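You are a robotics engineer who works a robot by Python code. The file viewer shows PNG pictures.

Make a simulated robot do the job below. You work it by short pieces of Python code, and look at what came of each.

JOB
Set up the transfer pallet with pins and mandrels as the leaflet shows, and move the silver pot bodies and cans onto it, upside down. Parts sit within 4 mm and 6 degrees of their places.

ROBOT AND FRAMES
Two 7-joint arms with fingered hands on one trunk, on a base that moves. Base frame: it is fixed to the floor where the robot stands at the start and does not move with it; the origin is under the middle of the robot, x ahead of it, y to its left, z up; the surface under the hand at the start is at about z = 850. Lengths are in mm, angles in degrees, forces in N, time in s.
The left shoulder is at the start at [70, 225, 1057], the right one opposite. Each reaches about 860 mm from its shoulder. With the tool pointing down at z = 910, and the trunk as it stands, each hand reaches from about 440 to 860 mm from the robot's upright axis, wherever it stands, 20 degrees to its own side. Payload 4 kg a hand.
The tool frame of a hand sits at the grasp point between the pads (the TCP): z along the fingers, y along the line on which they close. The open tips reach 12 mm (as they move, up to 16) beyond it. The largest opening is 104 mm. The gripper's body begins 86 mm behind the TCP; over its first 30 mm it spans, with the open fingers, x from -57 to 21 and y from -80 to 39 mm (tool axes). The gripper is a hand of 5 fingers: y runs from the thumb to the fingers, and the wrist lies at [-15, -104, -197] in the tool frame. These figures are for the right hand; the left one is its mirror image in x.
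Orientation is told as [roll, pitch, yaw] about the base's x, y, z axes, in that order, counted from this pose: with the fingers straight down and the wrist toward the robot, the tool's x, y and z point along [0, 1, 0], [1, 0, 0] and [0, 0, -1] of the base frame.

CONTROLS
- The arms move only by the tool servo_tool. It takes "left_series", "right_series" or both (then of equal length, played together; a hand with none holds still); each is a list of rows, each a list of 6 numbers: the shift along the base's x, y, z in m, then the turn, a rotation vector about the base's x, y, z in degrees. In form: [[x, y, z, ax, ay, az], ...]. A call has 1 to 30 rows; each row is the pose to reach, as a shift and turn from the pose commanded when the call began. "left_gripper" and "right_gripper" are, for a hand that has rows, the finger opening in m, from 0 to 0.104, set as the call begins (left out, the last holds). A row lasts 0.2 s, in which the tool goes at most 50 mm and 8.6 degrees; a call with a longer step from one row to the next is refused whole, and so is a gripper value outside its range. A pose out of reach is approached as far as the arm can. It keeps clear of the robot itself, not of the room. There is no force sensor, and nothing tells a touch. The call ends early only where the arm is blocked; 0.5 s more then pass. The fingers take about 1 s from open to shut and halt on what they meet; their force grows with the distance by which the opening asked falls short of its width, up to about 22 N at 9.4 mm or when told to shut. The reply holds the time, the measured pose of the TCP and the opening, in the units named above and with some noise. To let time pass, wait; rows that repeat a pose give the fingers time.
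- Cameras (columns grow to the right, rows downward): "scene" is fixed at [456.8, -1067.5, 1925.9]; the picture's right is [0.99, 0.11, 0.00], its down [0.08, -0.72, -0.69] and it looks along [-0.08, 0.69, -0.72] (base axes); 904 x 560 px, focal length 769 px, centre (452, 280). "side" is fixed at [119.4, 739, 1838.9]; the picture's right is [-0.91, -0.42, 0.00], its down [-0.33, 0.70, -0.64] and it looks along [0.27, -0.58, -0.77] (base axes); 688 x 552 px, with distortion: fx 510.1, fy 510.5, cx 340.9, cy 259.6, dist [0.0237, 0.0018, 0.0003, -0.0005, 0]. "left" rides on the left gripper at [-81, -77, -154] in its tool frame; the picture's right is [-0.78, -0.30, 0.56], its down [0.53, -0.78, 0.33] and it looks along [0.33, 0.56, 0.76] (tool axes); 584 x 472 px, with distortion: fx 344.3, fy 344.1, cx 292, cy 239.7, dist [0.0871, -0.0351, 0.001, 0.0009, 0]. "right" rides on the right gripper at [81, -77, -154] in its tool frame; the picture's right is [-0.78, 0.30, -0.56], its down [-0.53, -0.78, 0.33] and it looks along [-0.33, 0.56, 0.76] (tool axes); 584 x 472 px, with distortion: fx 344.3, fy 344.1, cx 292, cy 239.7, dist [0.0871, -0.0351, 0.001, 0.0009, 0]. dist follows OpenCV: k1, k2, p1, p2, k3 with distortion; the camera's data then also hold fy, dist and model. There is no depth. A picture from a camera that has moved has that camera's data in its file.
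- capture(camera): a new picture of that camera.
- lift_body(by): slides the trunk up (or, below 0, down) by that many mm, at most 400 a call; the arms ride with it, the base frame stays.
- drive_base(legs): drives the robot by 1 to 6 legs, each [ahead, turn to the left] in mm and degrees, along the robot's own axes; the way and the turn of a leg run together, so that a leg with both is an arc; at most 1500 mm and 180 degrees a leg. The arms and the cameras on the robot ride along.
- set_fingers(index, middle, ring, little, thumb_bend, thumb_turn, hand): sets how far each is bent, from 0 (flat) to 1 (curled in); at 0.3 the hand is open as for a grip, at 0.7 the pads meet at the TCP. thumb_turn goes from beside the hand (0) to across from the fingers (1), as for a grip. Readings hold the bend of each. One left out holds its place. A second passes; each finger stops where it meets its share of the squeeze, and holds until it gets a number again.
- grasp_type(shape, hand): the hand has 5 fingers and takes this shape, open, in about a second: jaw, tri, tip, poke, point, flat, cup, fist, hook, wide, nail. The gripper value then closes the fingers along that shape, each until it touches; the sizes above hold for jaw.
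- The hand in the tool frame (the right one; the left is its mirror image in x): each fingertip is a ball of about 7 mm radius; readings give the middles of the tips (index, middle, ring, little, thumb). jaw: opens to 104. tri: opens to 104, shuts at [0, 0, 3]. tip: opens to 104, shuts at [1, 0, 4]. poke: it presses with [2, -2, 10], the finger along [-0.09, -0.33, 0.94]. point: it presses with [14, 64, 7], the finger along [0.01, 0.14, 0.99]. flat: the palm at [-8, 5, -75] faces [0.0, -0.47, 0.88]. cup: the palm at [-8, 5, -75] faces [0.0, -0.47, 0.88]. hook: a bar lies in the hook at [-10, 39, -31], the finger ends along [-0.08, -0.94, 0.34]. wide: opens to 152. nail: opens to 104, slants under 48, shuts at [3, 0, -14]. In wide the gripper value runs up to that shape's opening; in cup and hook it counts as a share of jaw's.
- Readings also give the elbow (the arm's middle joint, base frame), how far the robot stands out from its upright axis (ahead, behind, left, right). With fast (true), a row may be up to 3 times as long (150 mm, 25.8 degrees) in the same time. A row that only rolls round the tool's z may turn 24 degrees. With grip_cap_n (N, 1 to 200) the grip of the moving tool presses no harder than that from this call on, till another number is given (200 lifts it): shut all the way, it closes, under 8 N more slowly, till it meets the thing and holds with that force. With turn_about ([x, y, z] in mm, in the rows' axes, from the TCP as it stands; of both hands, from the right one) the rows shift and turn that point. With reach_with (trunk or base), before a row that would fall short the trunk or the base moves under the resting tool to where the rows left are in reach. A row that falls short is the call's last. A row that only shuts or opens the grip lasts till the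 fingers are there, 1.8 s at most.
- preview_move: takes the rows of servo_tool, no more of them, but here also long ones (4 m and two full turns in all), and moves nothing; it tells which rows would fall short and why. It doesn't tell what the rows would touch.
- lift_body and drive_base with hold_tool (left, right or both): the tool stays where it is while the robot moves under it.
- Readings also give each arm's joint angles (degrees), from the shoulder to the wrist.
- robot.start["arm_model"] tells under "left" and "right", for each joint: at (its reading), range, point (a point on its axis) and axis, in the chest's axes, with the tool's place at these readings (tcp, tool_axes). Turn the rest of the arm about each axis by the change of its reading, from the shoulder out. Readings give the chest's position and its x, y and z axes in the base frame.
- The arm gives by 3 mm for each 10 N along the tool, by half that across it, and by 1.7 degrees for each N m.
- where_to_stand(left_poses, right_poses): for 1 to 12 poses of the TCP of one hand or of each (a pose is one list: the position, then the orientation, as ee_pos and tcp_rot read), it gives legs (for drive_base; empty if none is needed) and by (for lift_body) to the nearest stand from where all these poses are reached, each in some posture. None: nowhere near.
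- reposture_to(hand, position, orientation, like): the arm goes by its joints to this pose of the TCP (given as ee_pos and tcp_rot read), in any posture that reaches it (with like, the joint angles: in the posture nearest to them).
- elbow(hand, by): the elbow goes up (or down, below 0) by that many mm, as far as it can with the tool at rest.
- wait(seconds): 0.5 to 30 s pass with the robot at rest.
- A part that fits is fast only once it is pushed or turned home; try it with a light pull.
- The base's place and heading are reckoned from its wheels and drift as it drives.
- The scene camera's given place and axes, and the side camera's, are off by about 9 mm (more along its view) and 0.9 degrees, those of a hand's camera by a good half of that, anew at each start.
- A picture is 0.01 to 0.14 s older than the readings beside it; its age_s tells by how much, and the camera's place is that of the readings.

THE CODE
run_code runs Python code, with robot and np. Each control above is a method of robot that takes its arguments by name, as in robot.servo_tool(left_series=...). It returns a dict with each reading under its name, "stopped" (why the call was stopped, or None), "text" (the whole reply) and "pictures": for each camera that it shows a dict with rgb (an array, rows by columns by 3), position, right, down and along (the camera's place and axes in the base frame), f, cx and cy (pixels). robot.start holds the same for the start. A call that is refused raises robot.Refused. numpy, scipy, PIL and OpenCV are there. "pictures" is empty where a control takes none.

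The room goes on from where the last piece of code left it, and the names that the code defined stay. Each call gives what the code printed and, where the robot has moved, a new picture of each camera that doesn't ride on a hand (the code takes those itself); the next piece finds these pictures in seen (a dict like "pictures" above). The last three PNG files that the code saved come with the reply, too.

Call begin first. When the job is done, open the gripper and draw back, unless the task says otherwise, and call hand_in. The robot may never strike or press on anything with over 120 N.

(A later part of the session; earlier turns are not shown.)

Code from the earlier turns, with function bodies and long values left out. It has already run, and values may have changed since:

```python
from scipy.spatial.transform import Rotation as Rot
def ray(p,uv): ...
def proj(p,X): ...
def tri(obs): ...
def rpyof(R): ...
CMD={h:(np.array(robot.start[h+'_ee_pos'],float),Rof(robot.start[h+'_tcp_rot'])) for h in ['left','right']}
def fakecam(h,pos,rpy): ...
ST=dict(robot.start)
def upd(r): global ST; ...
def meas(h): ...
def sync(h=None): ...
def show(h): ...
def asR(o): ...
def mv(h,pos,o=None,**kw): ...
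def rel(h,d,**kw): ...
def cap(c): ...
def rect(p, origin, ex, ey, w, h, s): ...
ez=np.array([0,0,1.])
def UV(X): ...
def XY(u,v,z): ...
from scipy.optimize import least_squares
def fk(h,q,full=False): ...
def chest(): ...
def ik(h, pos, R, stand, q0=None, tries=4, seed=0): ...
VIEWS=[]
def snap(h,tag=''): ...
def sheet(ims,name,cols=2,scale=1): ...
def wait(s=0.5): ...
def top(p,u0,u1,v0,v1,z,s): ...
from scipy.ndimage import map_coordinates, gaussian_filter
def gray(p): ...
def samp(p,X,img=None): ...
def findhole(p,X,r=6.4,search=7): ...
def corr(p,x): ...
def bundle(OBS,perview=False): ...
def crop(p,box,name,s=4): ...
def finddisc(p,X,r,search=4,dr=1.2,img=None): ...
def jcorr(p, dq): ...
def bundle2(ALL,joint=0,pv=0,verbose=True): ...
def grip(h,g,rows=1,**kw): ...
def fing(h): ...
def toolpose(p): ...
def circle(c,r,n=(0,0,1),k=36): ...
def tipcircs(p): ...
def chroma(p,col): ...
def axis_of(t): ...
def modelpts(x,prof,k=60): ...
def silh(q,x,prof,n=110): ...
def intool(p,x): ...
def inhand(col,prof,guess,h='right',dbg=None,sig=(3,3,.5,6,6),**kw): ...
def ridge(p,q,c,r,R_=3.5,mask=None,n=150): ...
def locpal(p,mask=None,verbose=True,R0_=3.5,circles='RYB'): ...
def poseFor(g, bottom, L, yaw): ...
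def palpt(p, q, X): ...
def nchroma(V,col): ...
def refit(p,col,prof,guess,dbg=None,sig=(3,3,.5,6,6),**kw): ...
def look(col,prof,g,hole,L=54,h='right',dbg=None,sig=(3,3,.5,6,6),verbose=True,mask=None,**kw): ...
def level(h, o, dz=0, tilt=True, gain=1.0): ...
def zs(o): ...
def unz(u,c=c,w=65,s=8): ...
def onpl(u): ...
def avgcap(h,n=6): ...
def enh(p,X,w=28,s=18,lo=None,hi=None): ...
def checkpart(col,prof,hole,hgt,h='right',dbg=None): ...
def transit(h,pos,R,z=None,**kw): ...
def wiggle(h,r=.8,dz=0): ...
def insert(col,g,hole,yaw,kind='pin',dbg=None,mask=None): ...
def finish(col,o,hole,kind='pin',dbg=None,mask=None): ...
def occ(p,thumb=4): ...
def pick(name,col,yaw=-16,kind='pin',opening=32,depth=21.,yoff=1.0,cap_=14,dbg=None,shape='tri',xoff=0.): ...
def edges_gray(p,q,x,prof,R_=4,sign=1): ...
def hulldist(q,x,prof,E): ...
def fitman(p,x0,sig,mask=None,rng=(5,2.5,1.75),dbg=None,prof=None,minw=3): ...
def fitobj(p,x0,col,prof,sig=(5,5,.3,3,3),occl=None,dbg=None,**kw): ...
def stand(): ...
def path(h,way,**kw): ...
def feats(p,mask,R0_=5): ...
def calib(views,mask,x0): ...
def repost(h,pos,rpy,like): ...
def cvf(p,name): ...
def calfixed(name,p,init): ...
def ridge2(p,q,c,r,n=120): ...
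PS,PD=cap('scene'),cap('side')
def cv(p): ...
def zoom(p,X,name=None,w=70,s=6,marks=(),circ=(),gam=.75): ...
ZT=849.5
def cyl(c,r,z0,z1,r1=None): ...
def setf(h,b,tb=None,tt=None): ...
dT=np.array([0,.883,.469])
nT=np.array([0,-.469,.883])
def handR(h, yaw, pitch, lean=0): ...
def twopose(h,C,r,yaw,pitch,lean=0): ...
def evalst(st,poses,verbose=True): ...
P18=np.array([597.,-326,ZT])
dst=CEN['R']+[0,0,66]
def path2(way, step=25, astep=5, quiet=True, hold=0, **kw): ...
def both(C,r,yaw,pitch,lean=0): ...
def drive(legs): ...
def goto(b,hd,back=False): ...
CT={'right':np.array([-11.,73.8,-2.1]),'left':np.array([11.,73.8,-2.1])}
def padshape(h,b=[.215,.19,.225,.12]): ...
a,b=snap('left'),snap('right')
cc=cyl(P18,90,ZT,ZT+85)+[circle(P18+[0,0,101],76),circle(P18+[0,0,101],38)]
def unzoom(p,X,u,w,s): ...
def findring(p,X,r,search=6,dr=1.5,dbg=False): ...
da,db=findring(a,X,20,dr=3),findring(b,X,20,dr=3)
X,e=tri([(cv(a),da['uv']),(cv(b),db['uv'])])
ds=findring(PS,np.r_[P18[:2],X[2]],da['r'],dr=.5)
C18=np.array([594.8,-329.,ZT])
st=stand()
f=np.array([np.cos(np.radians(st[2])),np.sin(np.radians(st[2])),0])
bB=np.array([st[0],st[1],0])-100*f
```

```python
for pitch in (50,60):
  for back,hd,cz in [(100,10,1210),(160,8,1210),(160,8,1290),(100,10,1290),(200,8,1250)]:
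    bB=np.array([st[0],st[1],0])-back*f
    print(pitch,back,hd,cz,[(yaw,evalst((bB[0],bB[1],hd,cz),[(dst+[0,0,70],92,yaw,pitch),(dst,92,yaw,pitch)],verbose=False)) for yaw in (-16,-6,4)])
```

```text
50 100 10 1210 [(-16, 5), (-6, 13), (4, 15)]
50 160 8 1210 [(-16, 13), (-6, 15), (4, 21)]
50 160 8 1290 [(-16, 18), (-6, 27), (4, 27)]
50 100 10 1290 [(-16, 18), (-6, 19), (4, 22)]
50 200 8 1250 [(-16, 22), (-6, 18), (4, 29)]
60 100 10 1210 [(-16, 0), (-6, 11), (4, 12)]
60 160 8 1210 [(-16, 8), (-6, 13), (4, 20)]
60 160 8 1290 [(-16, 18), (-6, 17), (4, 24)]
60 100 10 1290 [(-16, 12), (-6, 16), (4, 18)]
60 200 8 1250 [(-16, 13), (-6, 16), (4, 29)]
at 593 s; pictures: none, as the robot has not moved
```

```python
YAW=-16;PITCH=60
def tipinfo(C,R_):
    for h in ('left','right'):
        p=cap(h);p['hand']=h;P,Rt=toolpose(p);T=P+np.array(ST[h+'_fingertips'])@Rt.T
        lat=np.array([-np.sin(np.radians(YAW)),np.cos(np.radians(YAW)),0]);fw=np.array([lat[1],-lat[0],0])
        print('  ',h,'gap to wall',np.linalg.norm((T-C)[:4,:2],axis=1)-R_-7,'h',T[:4,2]-C[2],'fw',(T[:3]-C)@fw,'bend',ST[h+'_bend'][:3],'arm defl',round((P-CMD[h][0])@lat,1),'rot',Rot.from_matrix(Rt@CMD[h][1].T).as_rotvec(degrees=True))
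path2([both(C18+[0,0,150],113,YAW,PITCH),both(C18+[0,0,65],113,YAW,PITCH)],step=15);wait(.5);tipinfo(C18,90)
for r_ in (101,97,93):
    path2([both(C18+[0,0,65],r_,YAW,PITCH)],step=3);wait(.5);print(r_);tipinfo(C18,90)
a,b=snap('left'),snap('right')
sheet([zoom(cap('scene'),C18+[0,0,70],w=100,s=3),zoom(cap('side'),C18+[0,0,70],w=60,s=5),a,b],'a.png')
```

```text
left gap to wall [14.4 14.4 16.5 42.4] h [73.8 59.  56.5 55.8] fw [ 14.2   2.9 -16.8] bend [0.22, 0.19, 0.22] arm defl -0.8 rot [-0.  -0.3 -0.1]
   right gap to wall [18.3 18.2 19.6 43.5] h [76.9 60.5 58.2 59.5] fw [ 15.2   3.1 -16.9] bend [0.21, 0.19, 0.22] arm defl -0.9 rot [-0.2  0.3 -0.2]
101
   left gap to wall [ 2.1  2.   4.3 30.8] h [74.8 60.  57.4 56.8] fw [ 13.8   2.5 -17.2] bend [0.22, 0.19, 0.22] arm defl -1.3 rot [-0.  -0.4 -0.1]
   right gap to wall [ 7.5  7.2  8.9 33.3] h [76.9 60.5 58.2 59.5] fw [ 14.7   2.6 -17.4] bend [0.21, 0.19, 0.22] arm defl -2.0 rot [-0.2  0.3 -0.2]
97
   left gap to wall [ 0.5 -0.1  1.4 28. ] h [74.7 59.7 58.  57.3] fw [ 15.3   3.  -16.5] bend [0.22, 0.19, 0.22] arm defl -0.1 rot [ 0.  -0.4 -0.2]
   right gap to wall [ 2.5  2.2  3.9 28.5] h [75.8 59.4 57.1 58.4] fw [ 15.    2.8 -17.2] bend [0.21, 0.19, 0.22] arm defl -1.0 rot [-0.2  0.3 -0.2]
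93
   left gap to wall [-1.5 -0.9 -1.9 24.7] h [76.7 61.2 58.8 58.2] fw [ 16.7   3.9 -16.3] bend [0.2, 0.18, 0.22] arm defl 0.4 rot [ 0.2 -0.5 -0. ]
   right gap to wall [-0.6 -1.2  1.  25.8] h [76.5 59.7 57.8 59.2] fw [ 14.3   2.3 -17.8] bend [0.21, 0.19, 0.22] arm defl -1.7 rot [-0.4  0.4 -0.3]
at 600 s; pictures: scene, side, a.png
```

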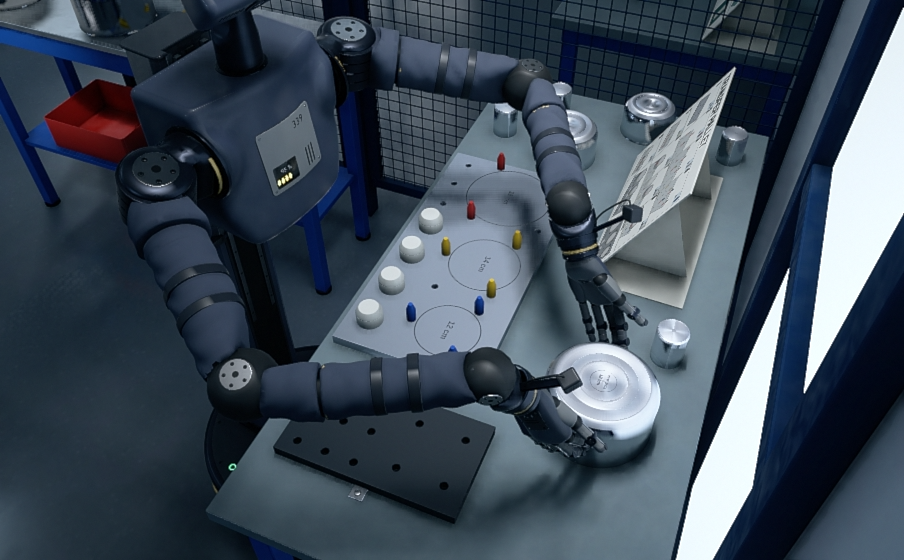

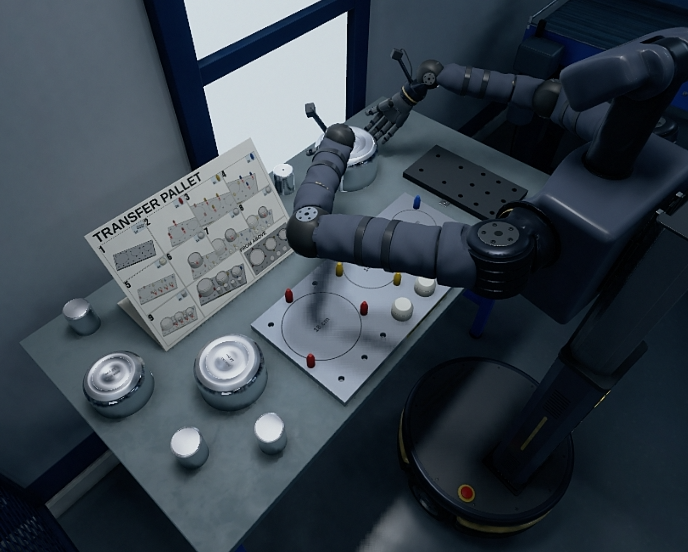

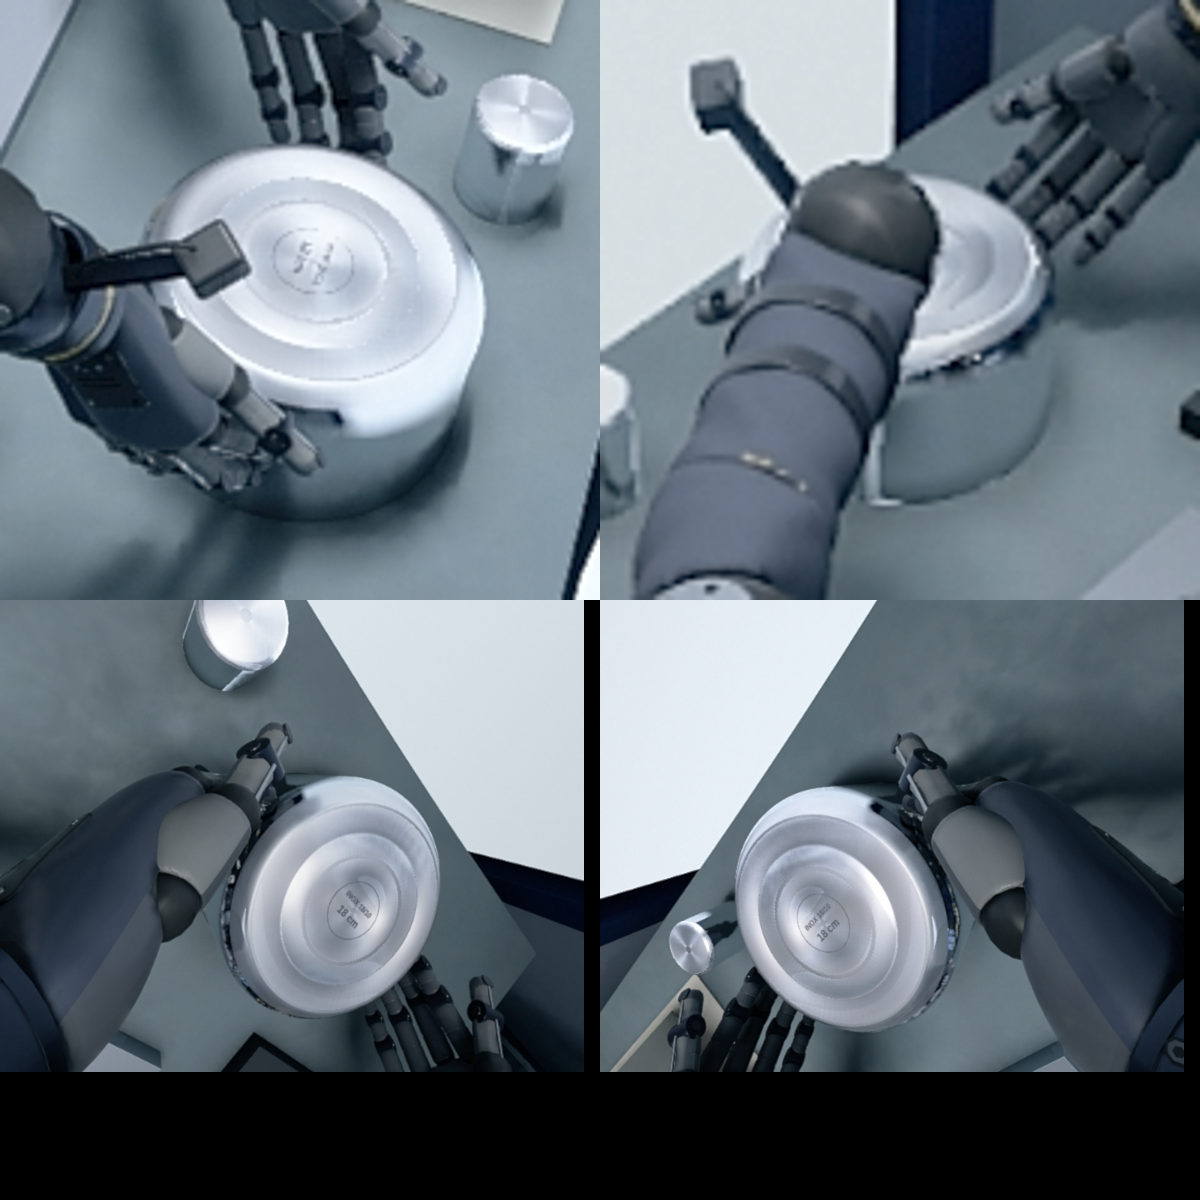

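```python
def potc(guess,rr,search=6,verbose=True):
    a,b=snap('left'),snap('right');da,db=findring(a,guess,rr,search=search,dr=.5),findring(b,guess,rr,search=search,dr=.5)
    X,e=tri([(cv(a),da['uv']),(cv(b),db['uv'])])
    if verbose: print('  pot top',X,'px',da['uv'],db['uv'],'r',round(da['r'],2),round(db['r'],2),'score',round(da['score'],1),round(db['score'],1),'res',e[0])
    return X,a,b
T18,a,b=potc(C18+[0,0,105],20.4)
for r_ in (89,85):
    path2([both(C18+[0,0,65],r_,YAW,PITCH)],step=2);wait(.5);print(r_);tipinfo(C18,90);T18,a,b=potc(T18,20.4)
```

```text
pot top [ 594.7 -328.8  955. ] px [353.5 310.3] [222.3 322.8] r 20.36 20.45 score 10.3 8.0 res [ 0.3 -0.3]
89
   left gap to wall [ 0.8 -2.4 -3.6 23. ] h [75.8 61.4 59.4 59.1] fw [ 18.2   3.1 -16.2] bend [0.17, 0.18, 0.22] arm defl 2.0 rot [ 0.7 -0.5  0.3]
   right gap to wall [-1.   0.9 -0.8 26.2] h [76.9 61.6 60.1 60.5] fw [ 14.1   2.4 -17. ] bend [0.22, 0.18, 0.23] arm defl -5.6 rot [-1.   0.2 -0.4]
  pot top [ 594.2 -330.3  954.7] px [352.3 310.8] [224.4 321.5] r 20.4 20.44 score 10.9 8.3 res [ 0.3 -0.3]
85
   left gap to wall [-3.8 -3.2 -3.2 24.3] h [76.1 60.5 59.7 58. ] fw [ 17.2   3.7 -14.9] bend [0.22, 0.19, 0.23] arm defl 6.7 rot [ 1.6 -0.5  0.8]
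   right gap to wall [-2.6 -1.  -0.4 24.8] h [76.5 60.4 60.  60.5] fw [ 13.8   2.9 -17.7] bend [0.22, 0.18, 0.22] arm defl -7.8 rot [-1.3  0.4 -0.7]
  pot top [ 593.8 -330.   955. ] px [354.3 315.1] [226.  322.4] r 20.36 20.51 score 10.7 8.8 res [-0.  0.]
at 603 s; pictures: scene, side
```

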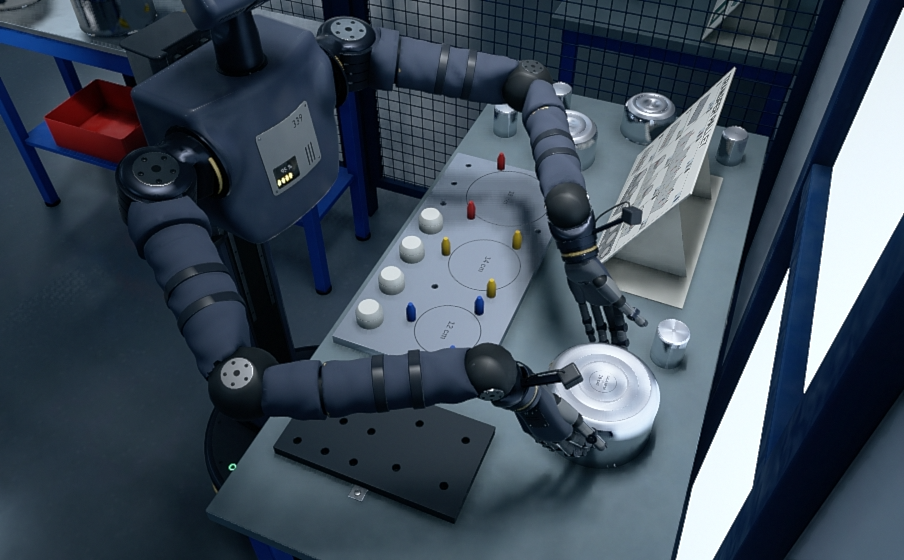

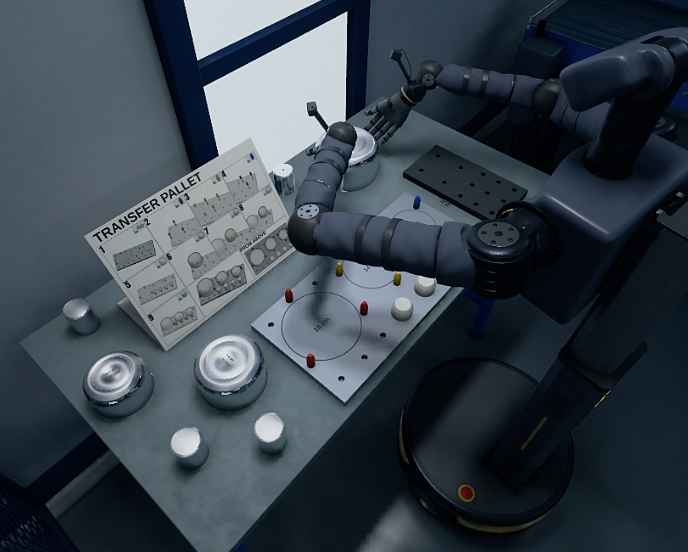

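```python
path2([both(C18+[0,0,80],85,YAW,PITCH)],step=4,tol=16);wait(.5);tipinfo(C18+[0,0,15],90);T18,a,b=potc(T18+[0,0,14],20.4)
wait(2);T18,a,b=potc(T18,20.4)
sheet([zoom(cap('scene'),C18+[0,0,70],w=100,s=3),zoom(cap('side'),C18+[0,0,70],w=60,s=5)],'a.png')
```

```text
left gap to wall [-4.8 -5.3 -5.5 21.8] h [72.9 56.2 57.3 56. ] fw [ 16.9   1.6 -15.4] bend [0.21, 0.19, 0.23] arm defl 4.5 rot [ 1.4 -0.4  0.4]
   right gap to wall [-2.1  0.7  1.7 24.9] h [73.8 55.6 54.3 57.2] fw [ 15.3   2.2 -16.5] bend [0.22, 0.18, 0.2] arm defl -7.8 rot [-1.3  0.6 -0.5]
  pot top [ 587.4 -330.6  974.9] px [355.  324.8] [228.3 333.8] r 20.02 20.8 score 1.5 1.4 res [-1.5  1.6]
  pot top [ 582.8 -327.4  973.5] px [348.3 328.6] [234.9 339.3] r 19.33 20.33 score 1.8 1.7 res [-0.9  0.9]
at 607 s; pictures: scene, side, a.png
```

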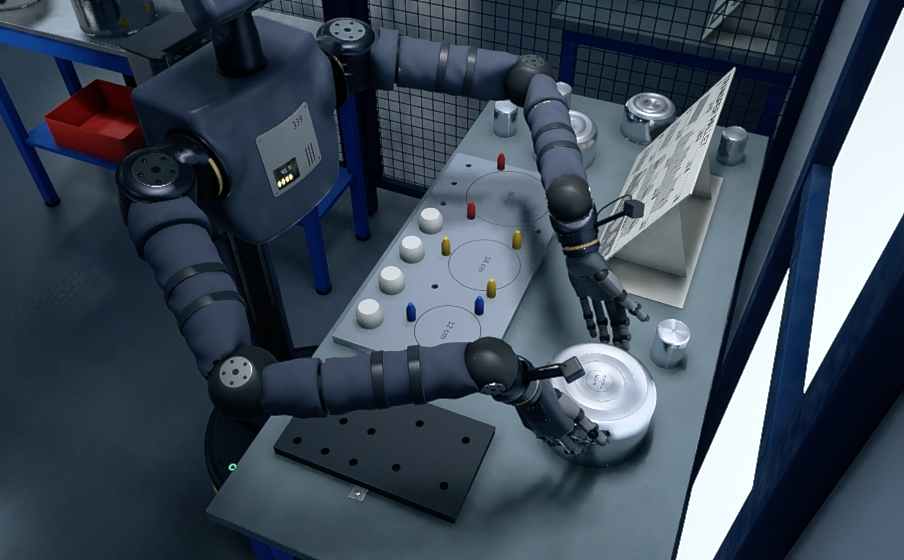

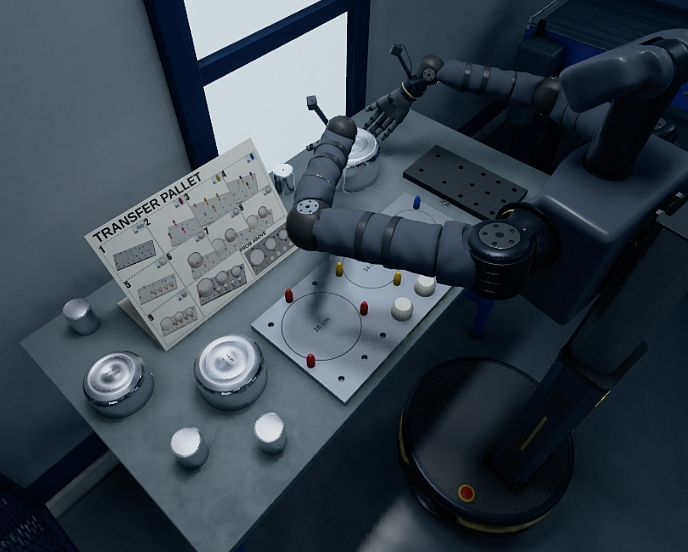

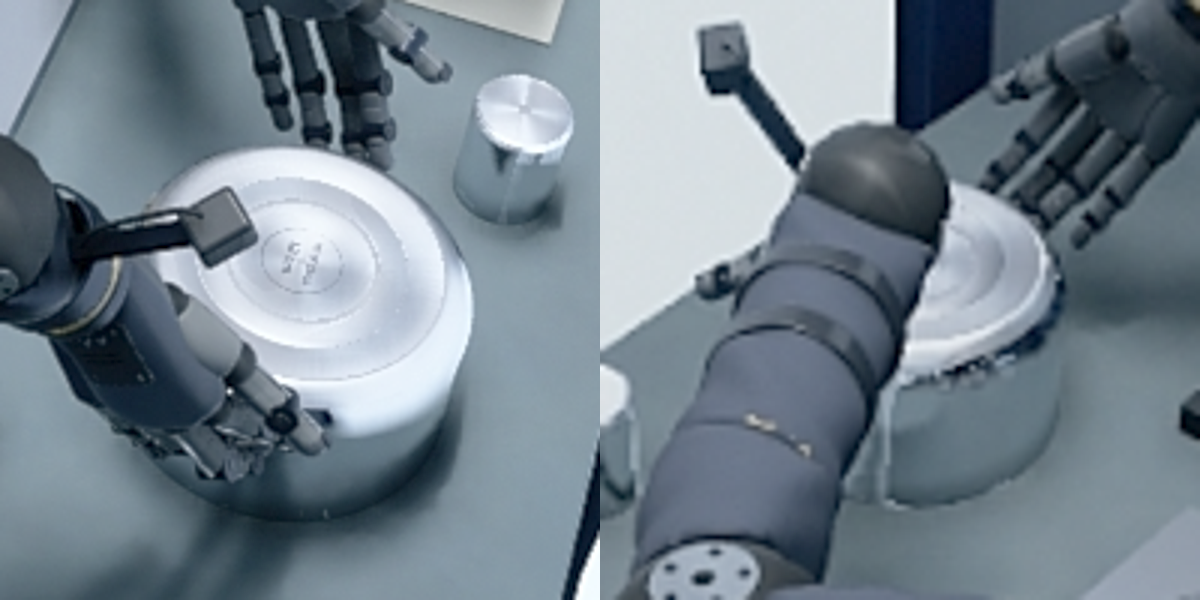

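```python
T18,a,b=potc(C18+[-6,2,106],20.4,search=12)
sheet([a,b]+[top(cv(v),UV(T18)[0]-100,UV(T18)[0]+100,UV(T18)[1]-100,UV(T18)[1]+100,T18[2],2.9) for v in (a,b)],'a.png')
tipinfo(np.r_[T18[:2],ZT],90)
```

```text
pot top [ 588.9 -328.1  954.5] px [337.4 311.4] [241.1 319.5] r 20.19 20.4 score 11.3 9.6 res [ 0.8 -0.8]
   left gap to wall [-1.4 -3.3 -3.3 22.7] h [88.9 74.5 69.3 71.9] fw [ 20.8   9.5 -11.9] bend [0.22, 0.19, 0.21] arm defl 6.1 rot [ 1.5 -0.5  0.6]
   right gap to wall [-0.  -2.4 -2.6 21.4] h [87.8 75.  71.6 73.7] fw [ 19.6   7.2 -10.1] bend [0.19, 0.19, 0.21] arm defl -7.0 rot [-1.4  0.4 -0.6]
at 607 s; pictures: a.png
```

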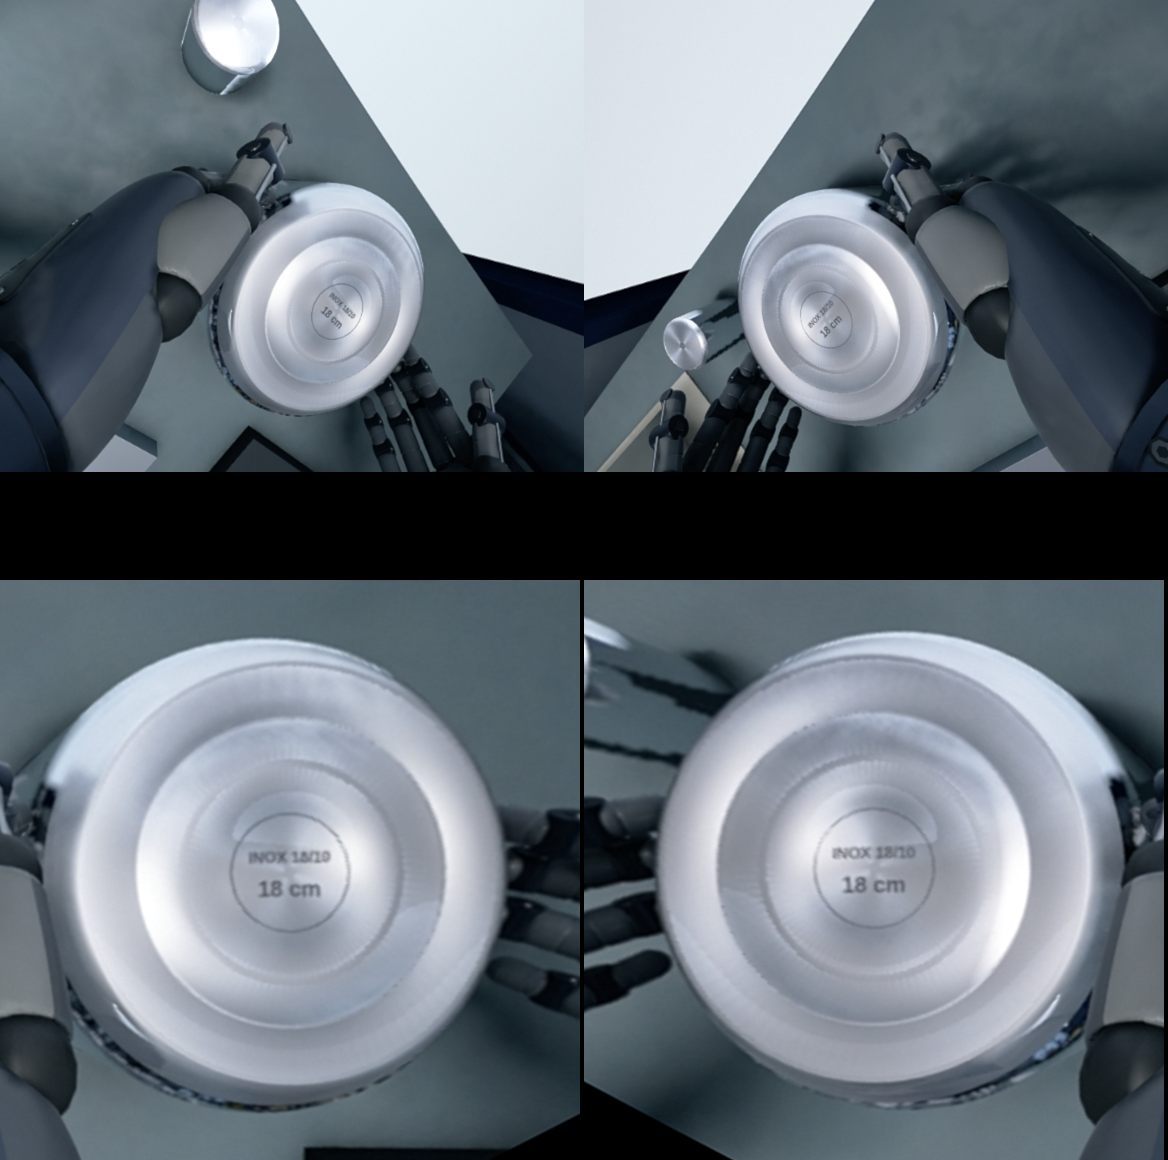

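```python
def defl():
    lat=np.array([-np.sin(np.radians(YAW)),np.cos(np.radians(YAW)),0]);fw=np.array([lat[1],-lat[0],0]);B=np.array([fw,lat,ez])
    for h in ('left','right'):
        p=cap(h);p['hand']=h;P,Rt=toolpose(p)
        print('  ',h,'dP(fw,lat,z)',B@(P-CMD[h][0]),'dR',np.round(B@Rot.from_matrix(Rt@CMD[h][1].T).as_rotvec(degrees=True),2).tolist(),'tips',ST[h+'_fingertips'][:3])
defl()
for r_ in (89,93,97,102):
    path2([both(C18+[0,0,80],r_,YAW,PITCH)],step=2,tol=16);wait(.5);print(r_);defl()
T18,a,b=potc(T18,20.4,search=8)
```

```text
left dP(fw,lat,z) [ 1.4  6.1 -3.4] dR [1.54, -0.04, 0.56] tips [[-6.6, 71.1, -3.2], [10.4, 77.0, 0.3], [31.5, 71.4, -2.4]]
   right dP(fw,lat,z) [ 0.7 -7.  -2.5] dR [-1.5, 0.03, -0.57] tips [[5.2, 73.5, -4.6], [-11.9, 77.4, -1.5], [-28.6, 72.2, -3.8]]
89
   left dP(fw,lat,z) [ 0.9  1.8 -1.3] dR [0.85, -0.1, 0.39] tips [[-6.3, 70.3, -2.2], [9.3, 80.8, 0.2], [31.2, 75.1, -6.2]]
   right dP(fw,lat,z) [ 0.8 -5.1 -3.5] dR [-1.0, 0.13, -0.32] tips [[6.6, 69.3, -1.6], [-12.2, 75.5, -1.9], [-29.1, 69.3, -4.0]]
93
   left dP(fw,lat,z) [-0.4 -0.6 -1.5] dR [0.31, -0.12, 0.05] tips [[-6.9, 68.6, -1.8], [6.2, 80.8, -0.8], [23.3, 75.4, -7.1]]
   right dP(fw,lat,z) [-0.3 -4.1 -1.3] dR [-0.51, 0.06, -0.16] tips [[6.6, 69.3, -1.6], [-13.2, 75.9, -0.4], [-27.1, 68.5, -2.9]]
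97
   left dP(fw,lat,z) [ 0.3 -0.5 -0.4] dR [0.1, -0.12, -0.04] tips [[-8.4, 72.1, -3.5], [10.8, 77.0, 0.4], [26.7, 72.9, -4.7]]
   right dP(fw,lat,z) [ 0.5 -1.4 -0.6] dR [-0.35, -0.05, -0.07] tips [[6.6, 69.3, -1.6], [-12.0, 73.1, -1.1], [-26.3, 65.1, -2.3]]
102
   left dP(fw,lat,z) [-0.  -0.1 -1.6] dR [0.07, -0.17, -0.08] tips [[-8.4, 72.1, -3.5], [10.8, 77.0, 0.4], [29.8, 70.6, -3.3]]
   right dP(fw,lat,z) [ 0.7 -0.6 -1.5] dR [-0.06, -0.09, 0.08] tips [[6.6, 69.3, -1.6], [-12.0, 73.1, -1.1], [-26.4, 61.5, -1.1]]
  pot top [ 589.1 -327.5  954.4] px [343.9 315. ] [234.  325.3] r 20.36 20.45 score 10.3 7.8 res [ 1. -1.]
at 613 s; pictures: scene, side
```

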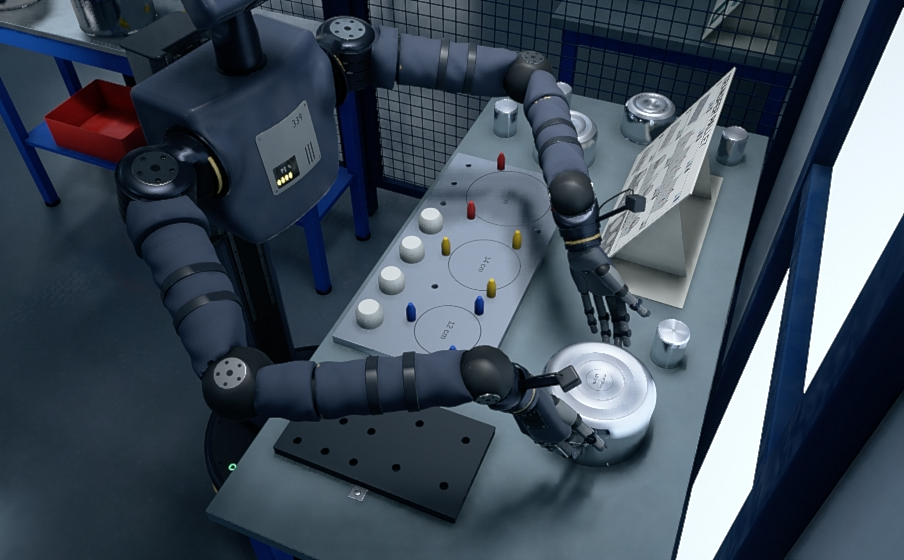

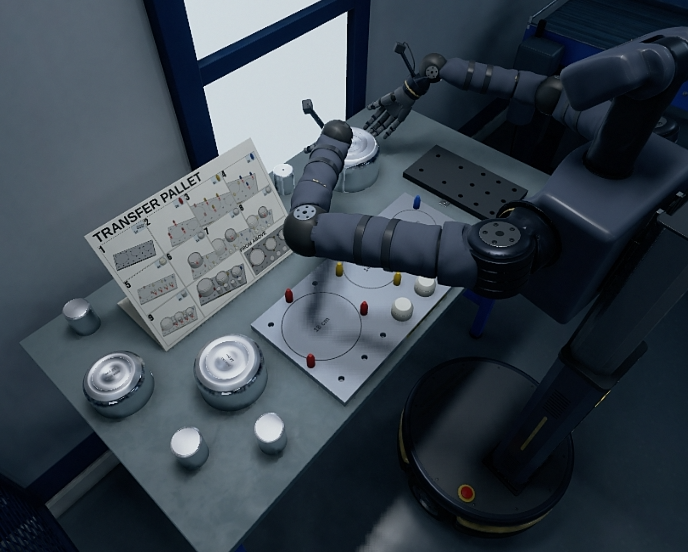

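```python
for i in range(len(VIEWS)-16,len(VIEWS),2):
    va,vb=VIEWS[i],VIEWS[i+1]
    if va['hand']!='left': continue
    best=None
    for z in (954.5,962,969):
        g_=np.array([591.,-329,z]);da,db=findring(va,g_,20.4,search=10,dr=.5),findring(vb,g_,20.4,search=10,dr=.5)
        if best is None or da['score']+db['score']>best[0]: best=(da['score']+db['score'],tri([(cv(va),da['uv']),(cv(vb),db['uv'])])[0])
    print(i,round(best[0],1),best[1],'cmd z',round(va['cmd'][0][2],1),'tool z',round(toolpose(va)[0][2],1),round(toolpose(vb)[0][2],1))
for i in range(4):
    wait(.5);print(ST['left_bend'][:4],ST['right_bend'][:4])
```

```text
237 18.7 [ 594.7 -328.8  955. ] cmd z 975.6 tool z 974.9 974.5
239 18.4 [ 594.7 -328.8  955. ] cmd z 975.6 tool z 974.9 974.5
241 19.3 [ 594.2 -330.3  954.7] cmd z 975.6 tool z 975.2 975.4
243 19.5 [ 593.8 -330.   955. ] cmd z 975.6 tool z 973.2 975.0
245 20.3 [ 590.3 -331.   955.2] cmd z 990.6 tool z 986.4 986.6
247 20.9 [ 588.9 -328.1  954.5] cmd z 990.6 tool z 987.2 988.0
249 21.0 [ 588.9 -328.1  954.5] cmd z 990.6 tool z 987.2 988.0
251 18.3 [ 589.1 -327.6  954.4] cmd z 990.6 tool z 989.0 989.1
[0.21, 0.19, 0.22, 0.11] [0.21, 0.22, 0.28, 0.12]
[0.21, 0.19, 0.22, 0.11] [0.21, 0.22, 0.28, 0.12]
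[0.21, 0.19, 0.22, 0.11] [0.21, 0.22, 0.28, 0.12]
[0.21, 0.19, 0.22, 0.11] [0.21, 0.22, 0.28, 0.12]
at 615 s; pictures: scene, side
```

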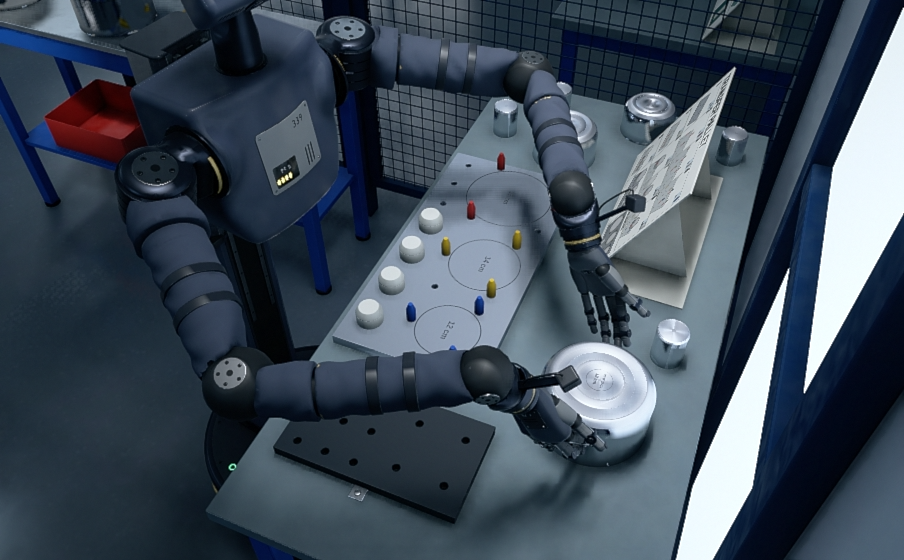

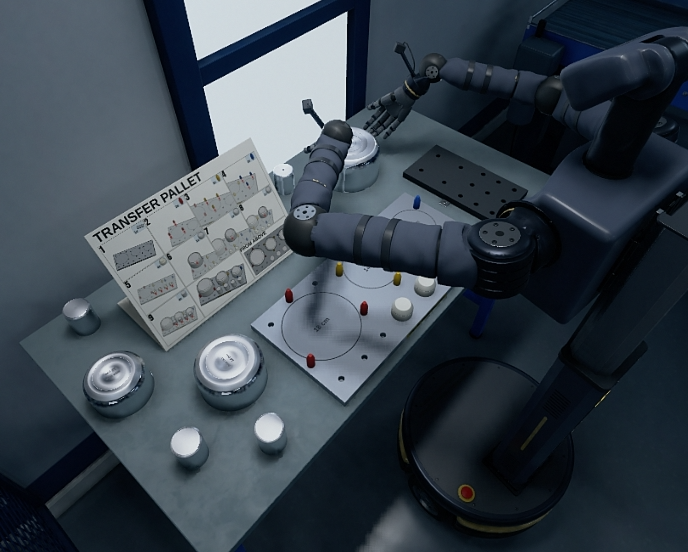

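```python
C18=np.array([589.1,-327.6,ZT])
path2([both(C18+[0,0,80],118,YAW,PITCH)],step=6)
upd(robot.servo_tool(left_series=[[0]*6],right_series=[[0]*6],grip_cap_n=200))
for h in ('left','right'):
    upd(robot.grasp_type(shape='flat',hand=h))
wait(1)
for h in ('left','right'):
    fing(h);T=np.array(ST[h+'_fingertips']);print('  d',T@dT,'n',T@nT)
    CT[h]=T[:3].mean(0);print(CT[h])
LEAN=5
path2([both(C18+[0,0,58],108,YAW,PITCH,LEAN)],step=8);wait(.5);tipinfo(C18,90);defl()
for r_ in (98,92,86,81):
    path2([both(C18+[0,0,58],r_,YAW,PITCH,LEAN)],step=2,tol=20);wait(.5);print(r_);tipinfo(C18,90);defl()
T18,a,b=potc(T18,20.4,search=8)
```

```text
flat gap 0.0 bend [0.0, 0.0, 0.0, 0.03, 0.32, 0.0] tips [[-12.8, 96.2, -24.4], [10.4, 105.7, -19.5], [32.5, 98.3, -24.1], [53.4, 73.4, -32.6], [-40.0, 56.4, -46.7]]
  d [73.5 84.2 75.5 49.5 27.9] n [-66.7 -66.8 -67.4 -63.2 -67.7]
[ 10.  100.1 -22.7]
flat gap 0.0 bend [0.0, 0.0, 0.0, 0.0, 0.7, 0.0] tips [[11.1, 95.9, -25.3], [-11.0, 106.0, -18.9], [-32.1, 98.2, -23.4], [-55.1, 76.9, -37.4], [39.5, 56.8, -47.4]]
  d [72.8 84.7 75.7 50.4 27.9] n [-67.3 -66.4 -66.7 -69.1 -68.5]
[-10.7 100.  -22.5]
   left gap to wall [11.4  9.2 12.4 20.5] h [72.6 51.6 47.9 60. ] fw [ 17.4   2.7 -20.7] bend [0.0, 0.0, 0.0] arm defl -1.2 rot [-0.1 -0.3  0.2]
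   right gap to wall [13.8 10.6 13.2 27.1] h [71.8 50.6 47.9 58.2] fw [ 17.7   4.4 -18.3] bend [0.0, 0.0, 0.0] arm defl -0.4 rot [-0.   0.2  0.1]
   left dP(fw,lat,z) [-0.5 -1.2 -0.8] dR [-0.03, -0.37, 0.21] tips [[-12.8, 96.2, -24.4], [10.4, 105.7, -19.5], [32.5, 98.3, -24.1]]
   right dP(fw,lat,z) [ 1.4 -0.4 -1.2] dR [-0.08, 0.18, 0.12] tips [[11.1, 95.9, -25.3], [-11.0, 106.0, -18.9], [-32.1, 98.2, -23.4]]
98
   left gap to wall [ 1.8  1.   2.7 11.6] h [73.8 52.3 49.1 61.1] fw [ 17.8   2.7 -20.2] bend [0.0, 0.0, 0.0] arm defl -1.2 rot [-0.  -0.4  0.2]
   right gap to wall [ 5.3  2.2  5.3 20.3] h [72.1 50.9 48.2 58.5] fw [ 16.3   3.  -19.7] bend [0.0, 0.0, 0.0] arm defl -2.0 rot [-0.2  0.2  0.2]
   left dP(fw,lat,z) [-0.1 -1.2  0.2] dR [0.1, -0.43, 0.2] tips [[-12.8, 96.2, -24.4], [11.1, 106.5, -20.9], [32.5, 98.3, -24.1]]
   right dP(fw,lat,z) [-0.2 -2.  -1.1] dR [-0.21, 0.15, 0.21] tips [[11.1, 95.9, -25.3], [-11.0, 106.0, -18.9], [-32.1, 98.2, -23.4]]
92
   left gap to wall [-0.8 -0.8  0.2  9.1] h [72.9 51.2 48.5 60.6] fw [ 17.    2.9 -20.3] bend [0.0, 0.0, 0.0] arm defl 1.4 rot [ 0.5 -0.6  0.4]
   right gap to wall [ 1.3  0.6  0.5 15.8] h [70.5 50.1 47.7 58.1] fw [ 16.6   3.6 -19.6] bend [0.0, 0.0, 0.0] arm defl -2.7 rot [-0.4  0.4  0.2]
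   left dP(fw,lat,z) [ 0.1  1.4 -0.9] dR [0.63, -0.4, 0.42] tips [[-12.0, 96.2, -24.6], [11.2, 107.4, -21.3], [32.5, 98.3, -24.1]]
   right dP(fw,lat,z) [ 0.2 -2.7 -1.8] dR [-0.51, 0.25, 0.17] tips [[10.6, 97.2, -25.7], [-10.8, 107.7, -21.7], [-32.1, 98.2, -23.4]]
86
   left gap to wall [-2.3 -3.2 -2.3  6.1] h [73.1 50.6 48.2 60.9] fw [ 19.    4.4 -19.5] bend [0.0, 0.0, 0.0] arm defl 3.9 rot [ 1.3 -0.8  1. ]
   right gap to wall [-0.7 -1.2 -0.6 14.7] h [73.3 51.1 49.1 59.5] fw [ 16.5   2.9 -20.4] bend [0.0, 0.0, 0.0] arm defl -6.0 rot [-1.2  0.6 -0.4]
   left dP(fw,lat,z) [ 2.2  3.9 -1.4] dR [1.42, -0.38, 0.97] tips [[-12.4, 96.6, -24.7], [11.6, 108.0, -20.6], [33.4, 98.5, -23.9]]
   right dP(fw,lat,z) [-0.1 -6.  -1.4] dR [-1.36, 0.24, -0.4] tips [[12.0, 96.1, -25.3], [-10.8, 107.8, -20.8], [-32.1, 98.2, -23.4]]
81
   left gap to wall [-2.4 -3.4 -1.8  7.2] h [72.5 50.5 49.4 59.5] fw [ 19.4   5.4 -17.7] bend [0.0, 0.0, 0.0] arm defl 8.4 rot [ 2.1 -1.   1.5]
   right gap to wall [-2.8 -3.7 -2.5 11.9] h [73.6 51.4 49.4 59.6] fw [ 18.2   3.8 -20.9] bend [0.0, 0.0, 0.0] arm defl -7.8 rot [-1.9  0.9 -0.9]
   left dP(fw,lat,z) [ 3.4  8.4 -3. ] dR [2.28, -0.36, 1.51] tips [[-12.2, 96.0, -23.8], [11.0, 107.2, -19.5], [31.5, 97.6, -24.3]]
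   right dP(fw,lat,z) [ 1.7 -7.8 -2.1] dR [-2.04, 0.3, -0.9] tips [[12.6, 95.9, -25.0], [-10.9, 107.2, -20.5], [-33.3, 97.2, -23.9]]
  pot top [ 588.9 -327.4  955.8] px [330.7 271.7] [247.3 279.2] r 20.4 20.51 score 11.2 9.3 res [ 0.4 -0.4]
at 628 s; pictures: scene, side
```

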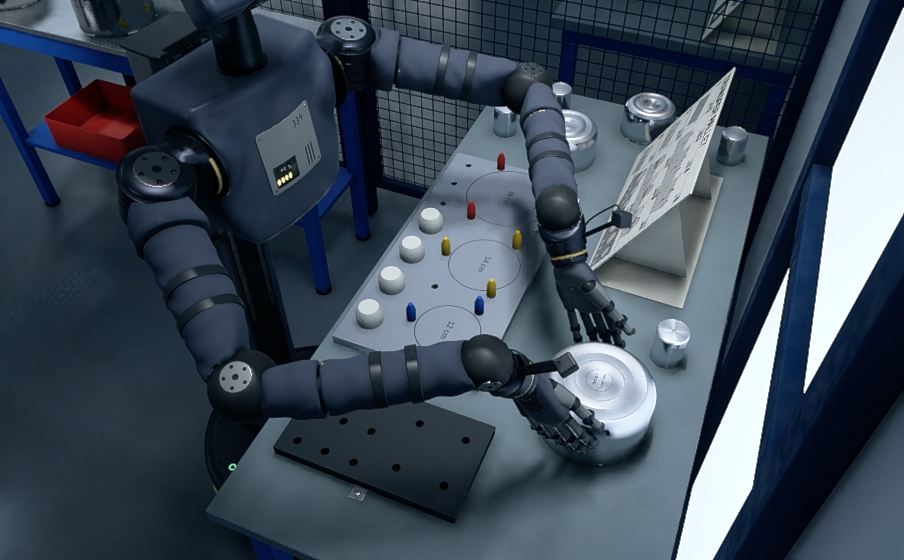

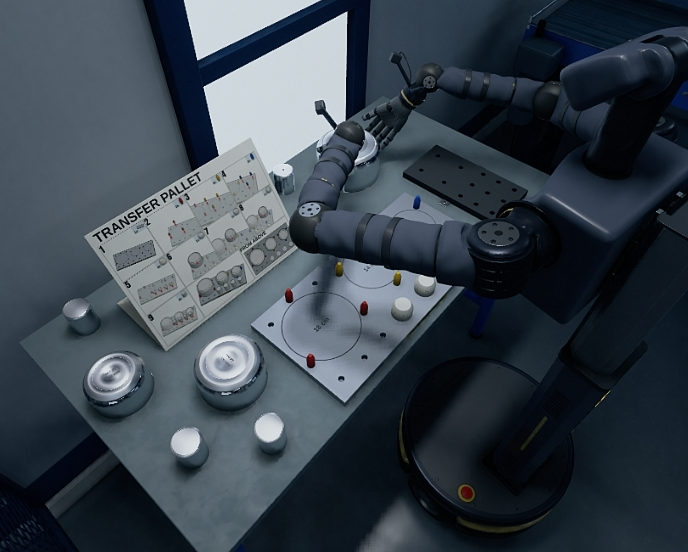

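```python
def potc2(guess,rr,zs=(0,),search=8):
    a,b=snap('left'),snap('right');best=None
    for dz in zs:
        g_=guess+[0,0,dz];da,db=findring(a,g_,rr,search=search,dr=.5),findring(b,g_,rr,search=search,dr=.5)
        if best is None or da['score']+db['score']>best[0]: best=(da['score']+db['score'],da,db)
    _,da,db=best;X,e=tri([(cv(a),da['uv']),(cv(b),db['uv'])])
    print('  pot top',X,'px',da['uv'],db['uv'],'r',round(da['r'],2),round(db['r'],2),'score',round(da['score'],1),round(db['score'],1),'res',e[0]);return X,a,b
for dz in (5,10):
    path2([both(C18+[0,0,58+dz],81,YAW,PITCH,LEAN)],step=2.5,tol=20);wait(.5);defl();T18,a,b=potc2(T18,20.4,(0,5))
wait(2);T18,a,b=potc2(T18,20.4,(0,-5))
```

```text
left dP(fw,lat,z) [ 3.5  7.2 -4.6] dR [2.07, -0.03, 1.44] tips [[-10.6, 95.6, -24.8], [11.2, 106.9, -20.0], [32.7, 97.5, -23.8]]
   right dP(fw,lat,z) [ 2.5 -9.9 -5.8] dR [-2.04, 0.77, -1.13] tips [[12.2, 96.6, -25.1], [-10.4, 107.3, -19.9], [-32.2, 97.9, -23.7]]
  pot top [ 586.9 -329.7  957.2] px [329.1 273.7] [249.2 281. ] r 19.94 19.87 score 11.3 10.0 res [ 0.7 -0.7]
   left dP(fw,lat,z) [ 3.2  7.8 -6.1] dR [2.12, 0.19, 1.33] tips [[-12.0, 97.6, -24.6], [10.8, 107.0, -20.3], [32.5, 97.0, -24.3]]
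   right dP(fw,lat,z) [  1.2 -10.3  -3.9] dR [-2.1, 0.65, -1.0] tips [[12.5, 96.1, -23.7], [-10.4, 107.3, -19.9], [-33.5, 97.1, -23.9]]
  pot top [ 584.9 -326.7  961. ] px [326.2 274.6] [251.1 283.7] r 20.27 20.26 score 10.5 7.9 res [ 0.2 -0.2]
  pot top [ 584.7 -328.4  961.2] px [326.3 274.5] [252.4 281.7] r 20.31 20.48 score 10.6 8.0 res [ 0.1 -0.2]
at 633 s; pictures: scene, side
```

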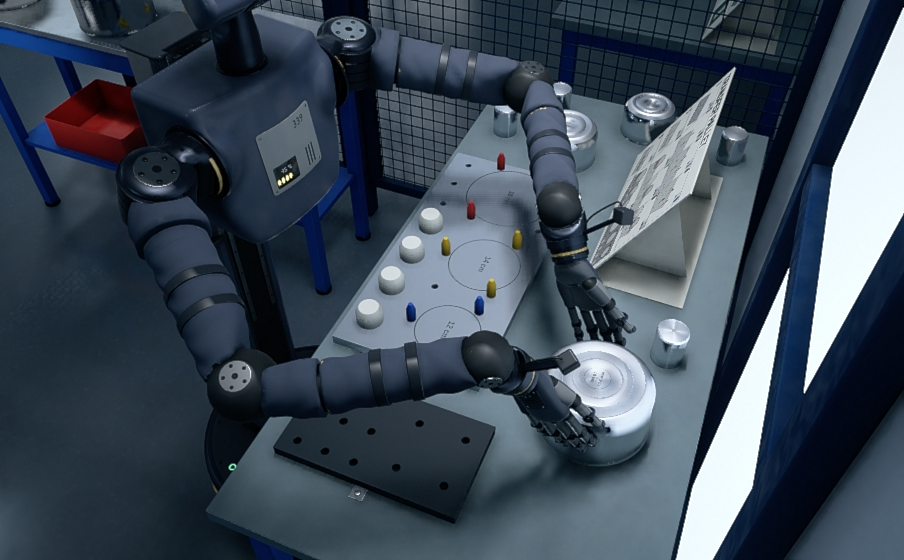

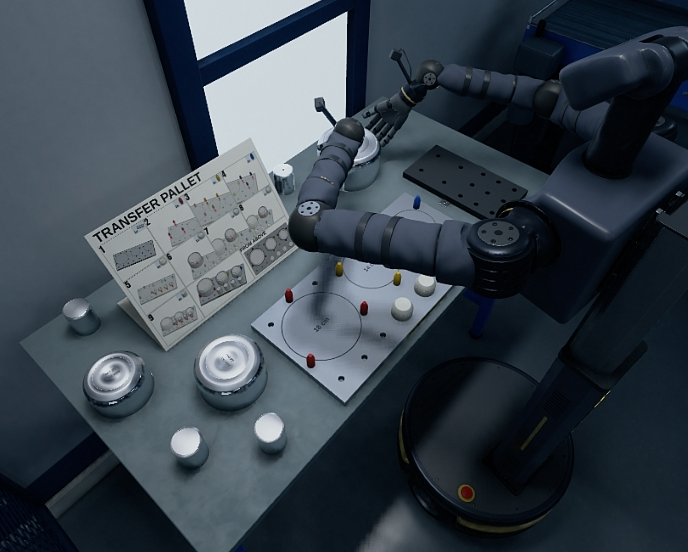

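```python
def ringedges(p,c,ax,r,dr=2.,mode='ridge',n=90):
    q=cv(p);P=circle(c,1,ax,n)-c;rs=np.arange(-dr-1,dr+1.01,.2);X=c+P[:,None]*(r+rs)[None,:,None]
    V=np.nan_to_num(samp(q,X,gray(p)))
    S=(gaussian_filter(V,(0,6))-gaussian_filter(V,(0,1.5))) if mode=='ridge' else np.abs(np.gradient(gaussian_filter(V,(0,2)),axis=1))*5
    S=S[:,5:-5];rr=rs[5:-5];j=S.argmax(1);ok=(S.max(1)>2.5)&(j>0)&(j<len(rr)-1)
    return proj(q,(c+P*(r+rr[j])[:,None])[ok]) if ok.sum()>1 else np.zeros((0,2))
def onplane(q,uv,c,ax):
    d=ray(q,uv);t=((c-q['position'])@ax)/(d@ax);return q['position']+d*t[:,None]
def pottilt(views,c,rings,x0=(0,0),fitr=False,verbose=True):
    # common centre and tilt, plus a small shift per view
    nv=len(views);x=np.r_[c,x0,np.zeros(2*nv),[r for r,m in rings]]
    for dr in (2.5,1.5,1.2):
        ax=axis_of(x[3:5])
        E=[[ringedges(v,x[:3]+np.r_[x[5+2*i:7+2*i],0],ax,x[5+2*nv+k],dr,m) for k,(r,m) in enumerate(rings)] for i,v in enumerate(views)]
        def f(y):
            ax=axis_of(y[3:5]);res=[]
            for i,v in enumerate(views):
                cc=y[:3]+np.r_[y[5+2*i:7+2*i],0]
                for k in range(len(rings)):
                    if len(E[i][k])>1: res.append((np.linalg.norm(onplane(cv(v),E[i][k],cc,ax)-cc,axis=1)-y[5+2*nv+k])/.25)
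            r=np.concatenate(res);r=np.sign(r)*np.sqrt(np.log1p(r*r))
            return np.r_[r,y[5:5+2*nv]/.3,(y[5+2*nv:]-[r for r,m in rings])/(1 if fitr else .2)]
        x=least_squares(f,x).x
    lat=np.array([-np.sin(np.radians(YAW)),np.cos(np.radians(YAW))]);fw=np.array([lat[1],-lat[0]])
    if verbose: print('  top',x[:3],'tilt fw,lat',round(x[3:5]@fw,2),round(x[3:5]@lat,2),'radii',np.round(x[5+2*nv:],2).tolist(),[[len(e) for e in Ev] for Ev in E])
    return x
RG18=[(20.4,'ridge'),(53.3,'edge'),(73.2,'edge')]
x=pottilt(VIEWS[251:253],np.array([589.1,-327.6,954.4]),RG18,fitr=True)
x=pottilt([a,b],T18,RG18,fitr=True)
x=pottilt([a,b],T18,RG18,x0=(-3,1),fitr=True)
ax=axis_of(x[3:5]);cc=[circle(x[:3],r,ax) for r,m in RG18]+[circle(x[:3]-ax*105,91,ax,72)]
sheet([zoom(cap('scene'),C18+[0,0,60],w=80,s=4,circ=cc),zoom(cap('side'),C18+[0,0,60],w=50,s=6,circ=cc),zoom(a,T18,w=130,s=2.4,circ=cc),zoom(b,T18,w=130,s=2.4,circ=cc)],'a.png')
```

```text
top [ 589.  -327.4  954.7] tilt fw,lat -0.12 -0.07 radii [20.37, 53.71, 73.48] [[90, 90, 77], [90, 89, 70]]
  top [ 584.5 -328.4  961.5] tilt fw,lat -3.54 -0.39 radii [20.3, 53.53, 73.3] [[90, 82, 71], [90, 90, 70]]
  top [ 584.5 -328.4  961.5] tilt fw,lat -3.56 -0.39 radii [20.29, 53.52, 73.3] [[90, 82, 71], [90, 90, 71]]
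at 633 s; pictures: a.png
```

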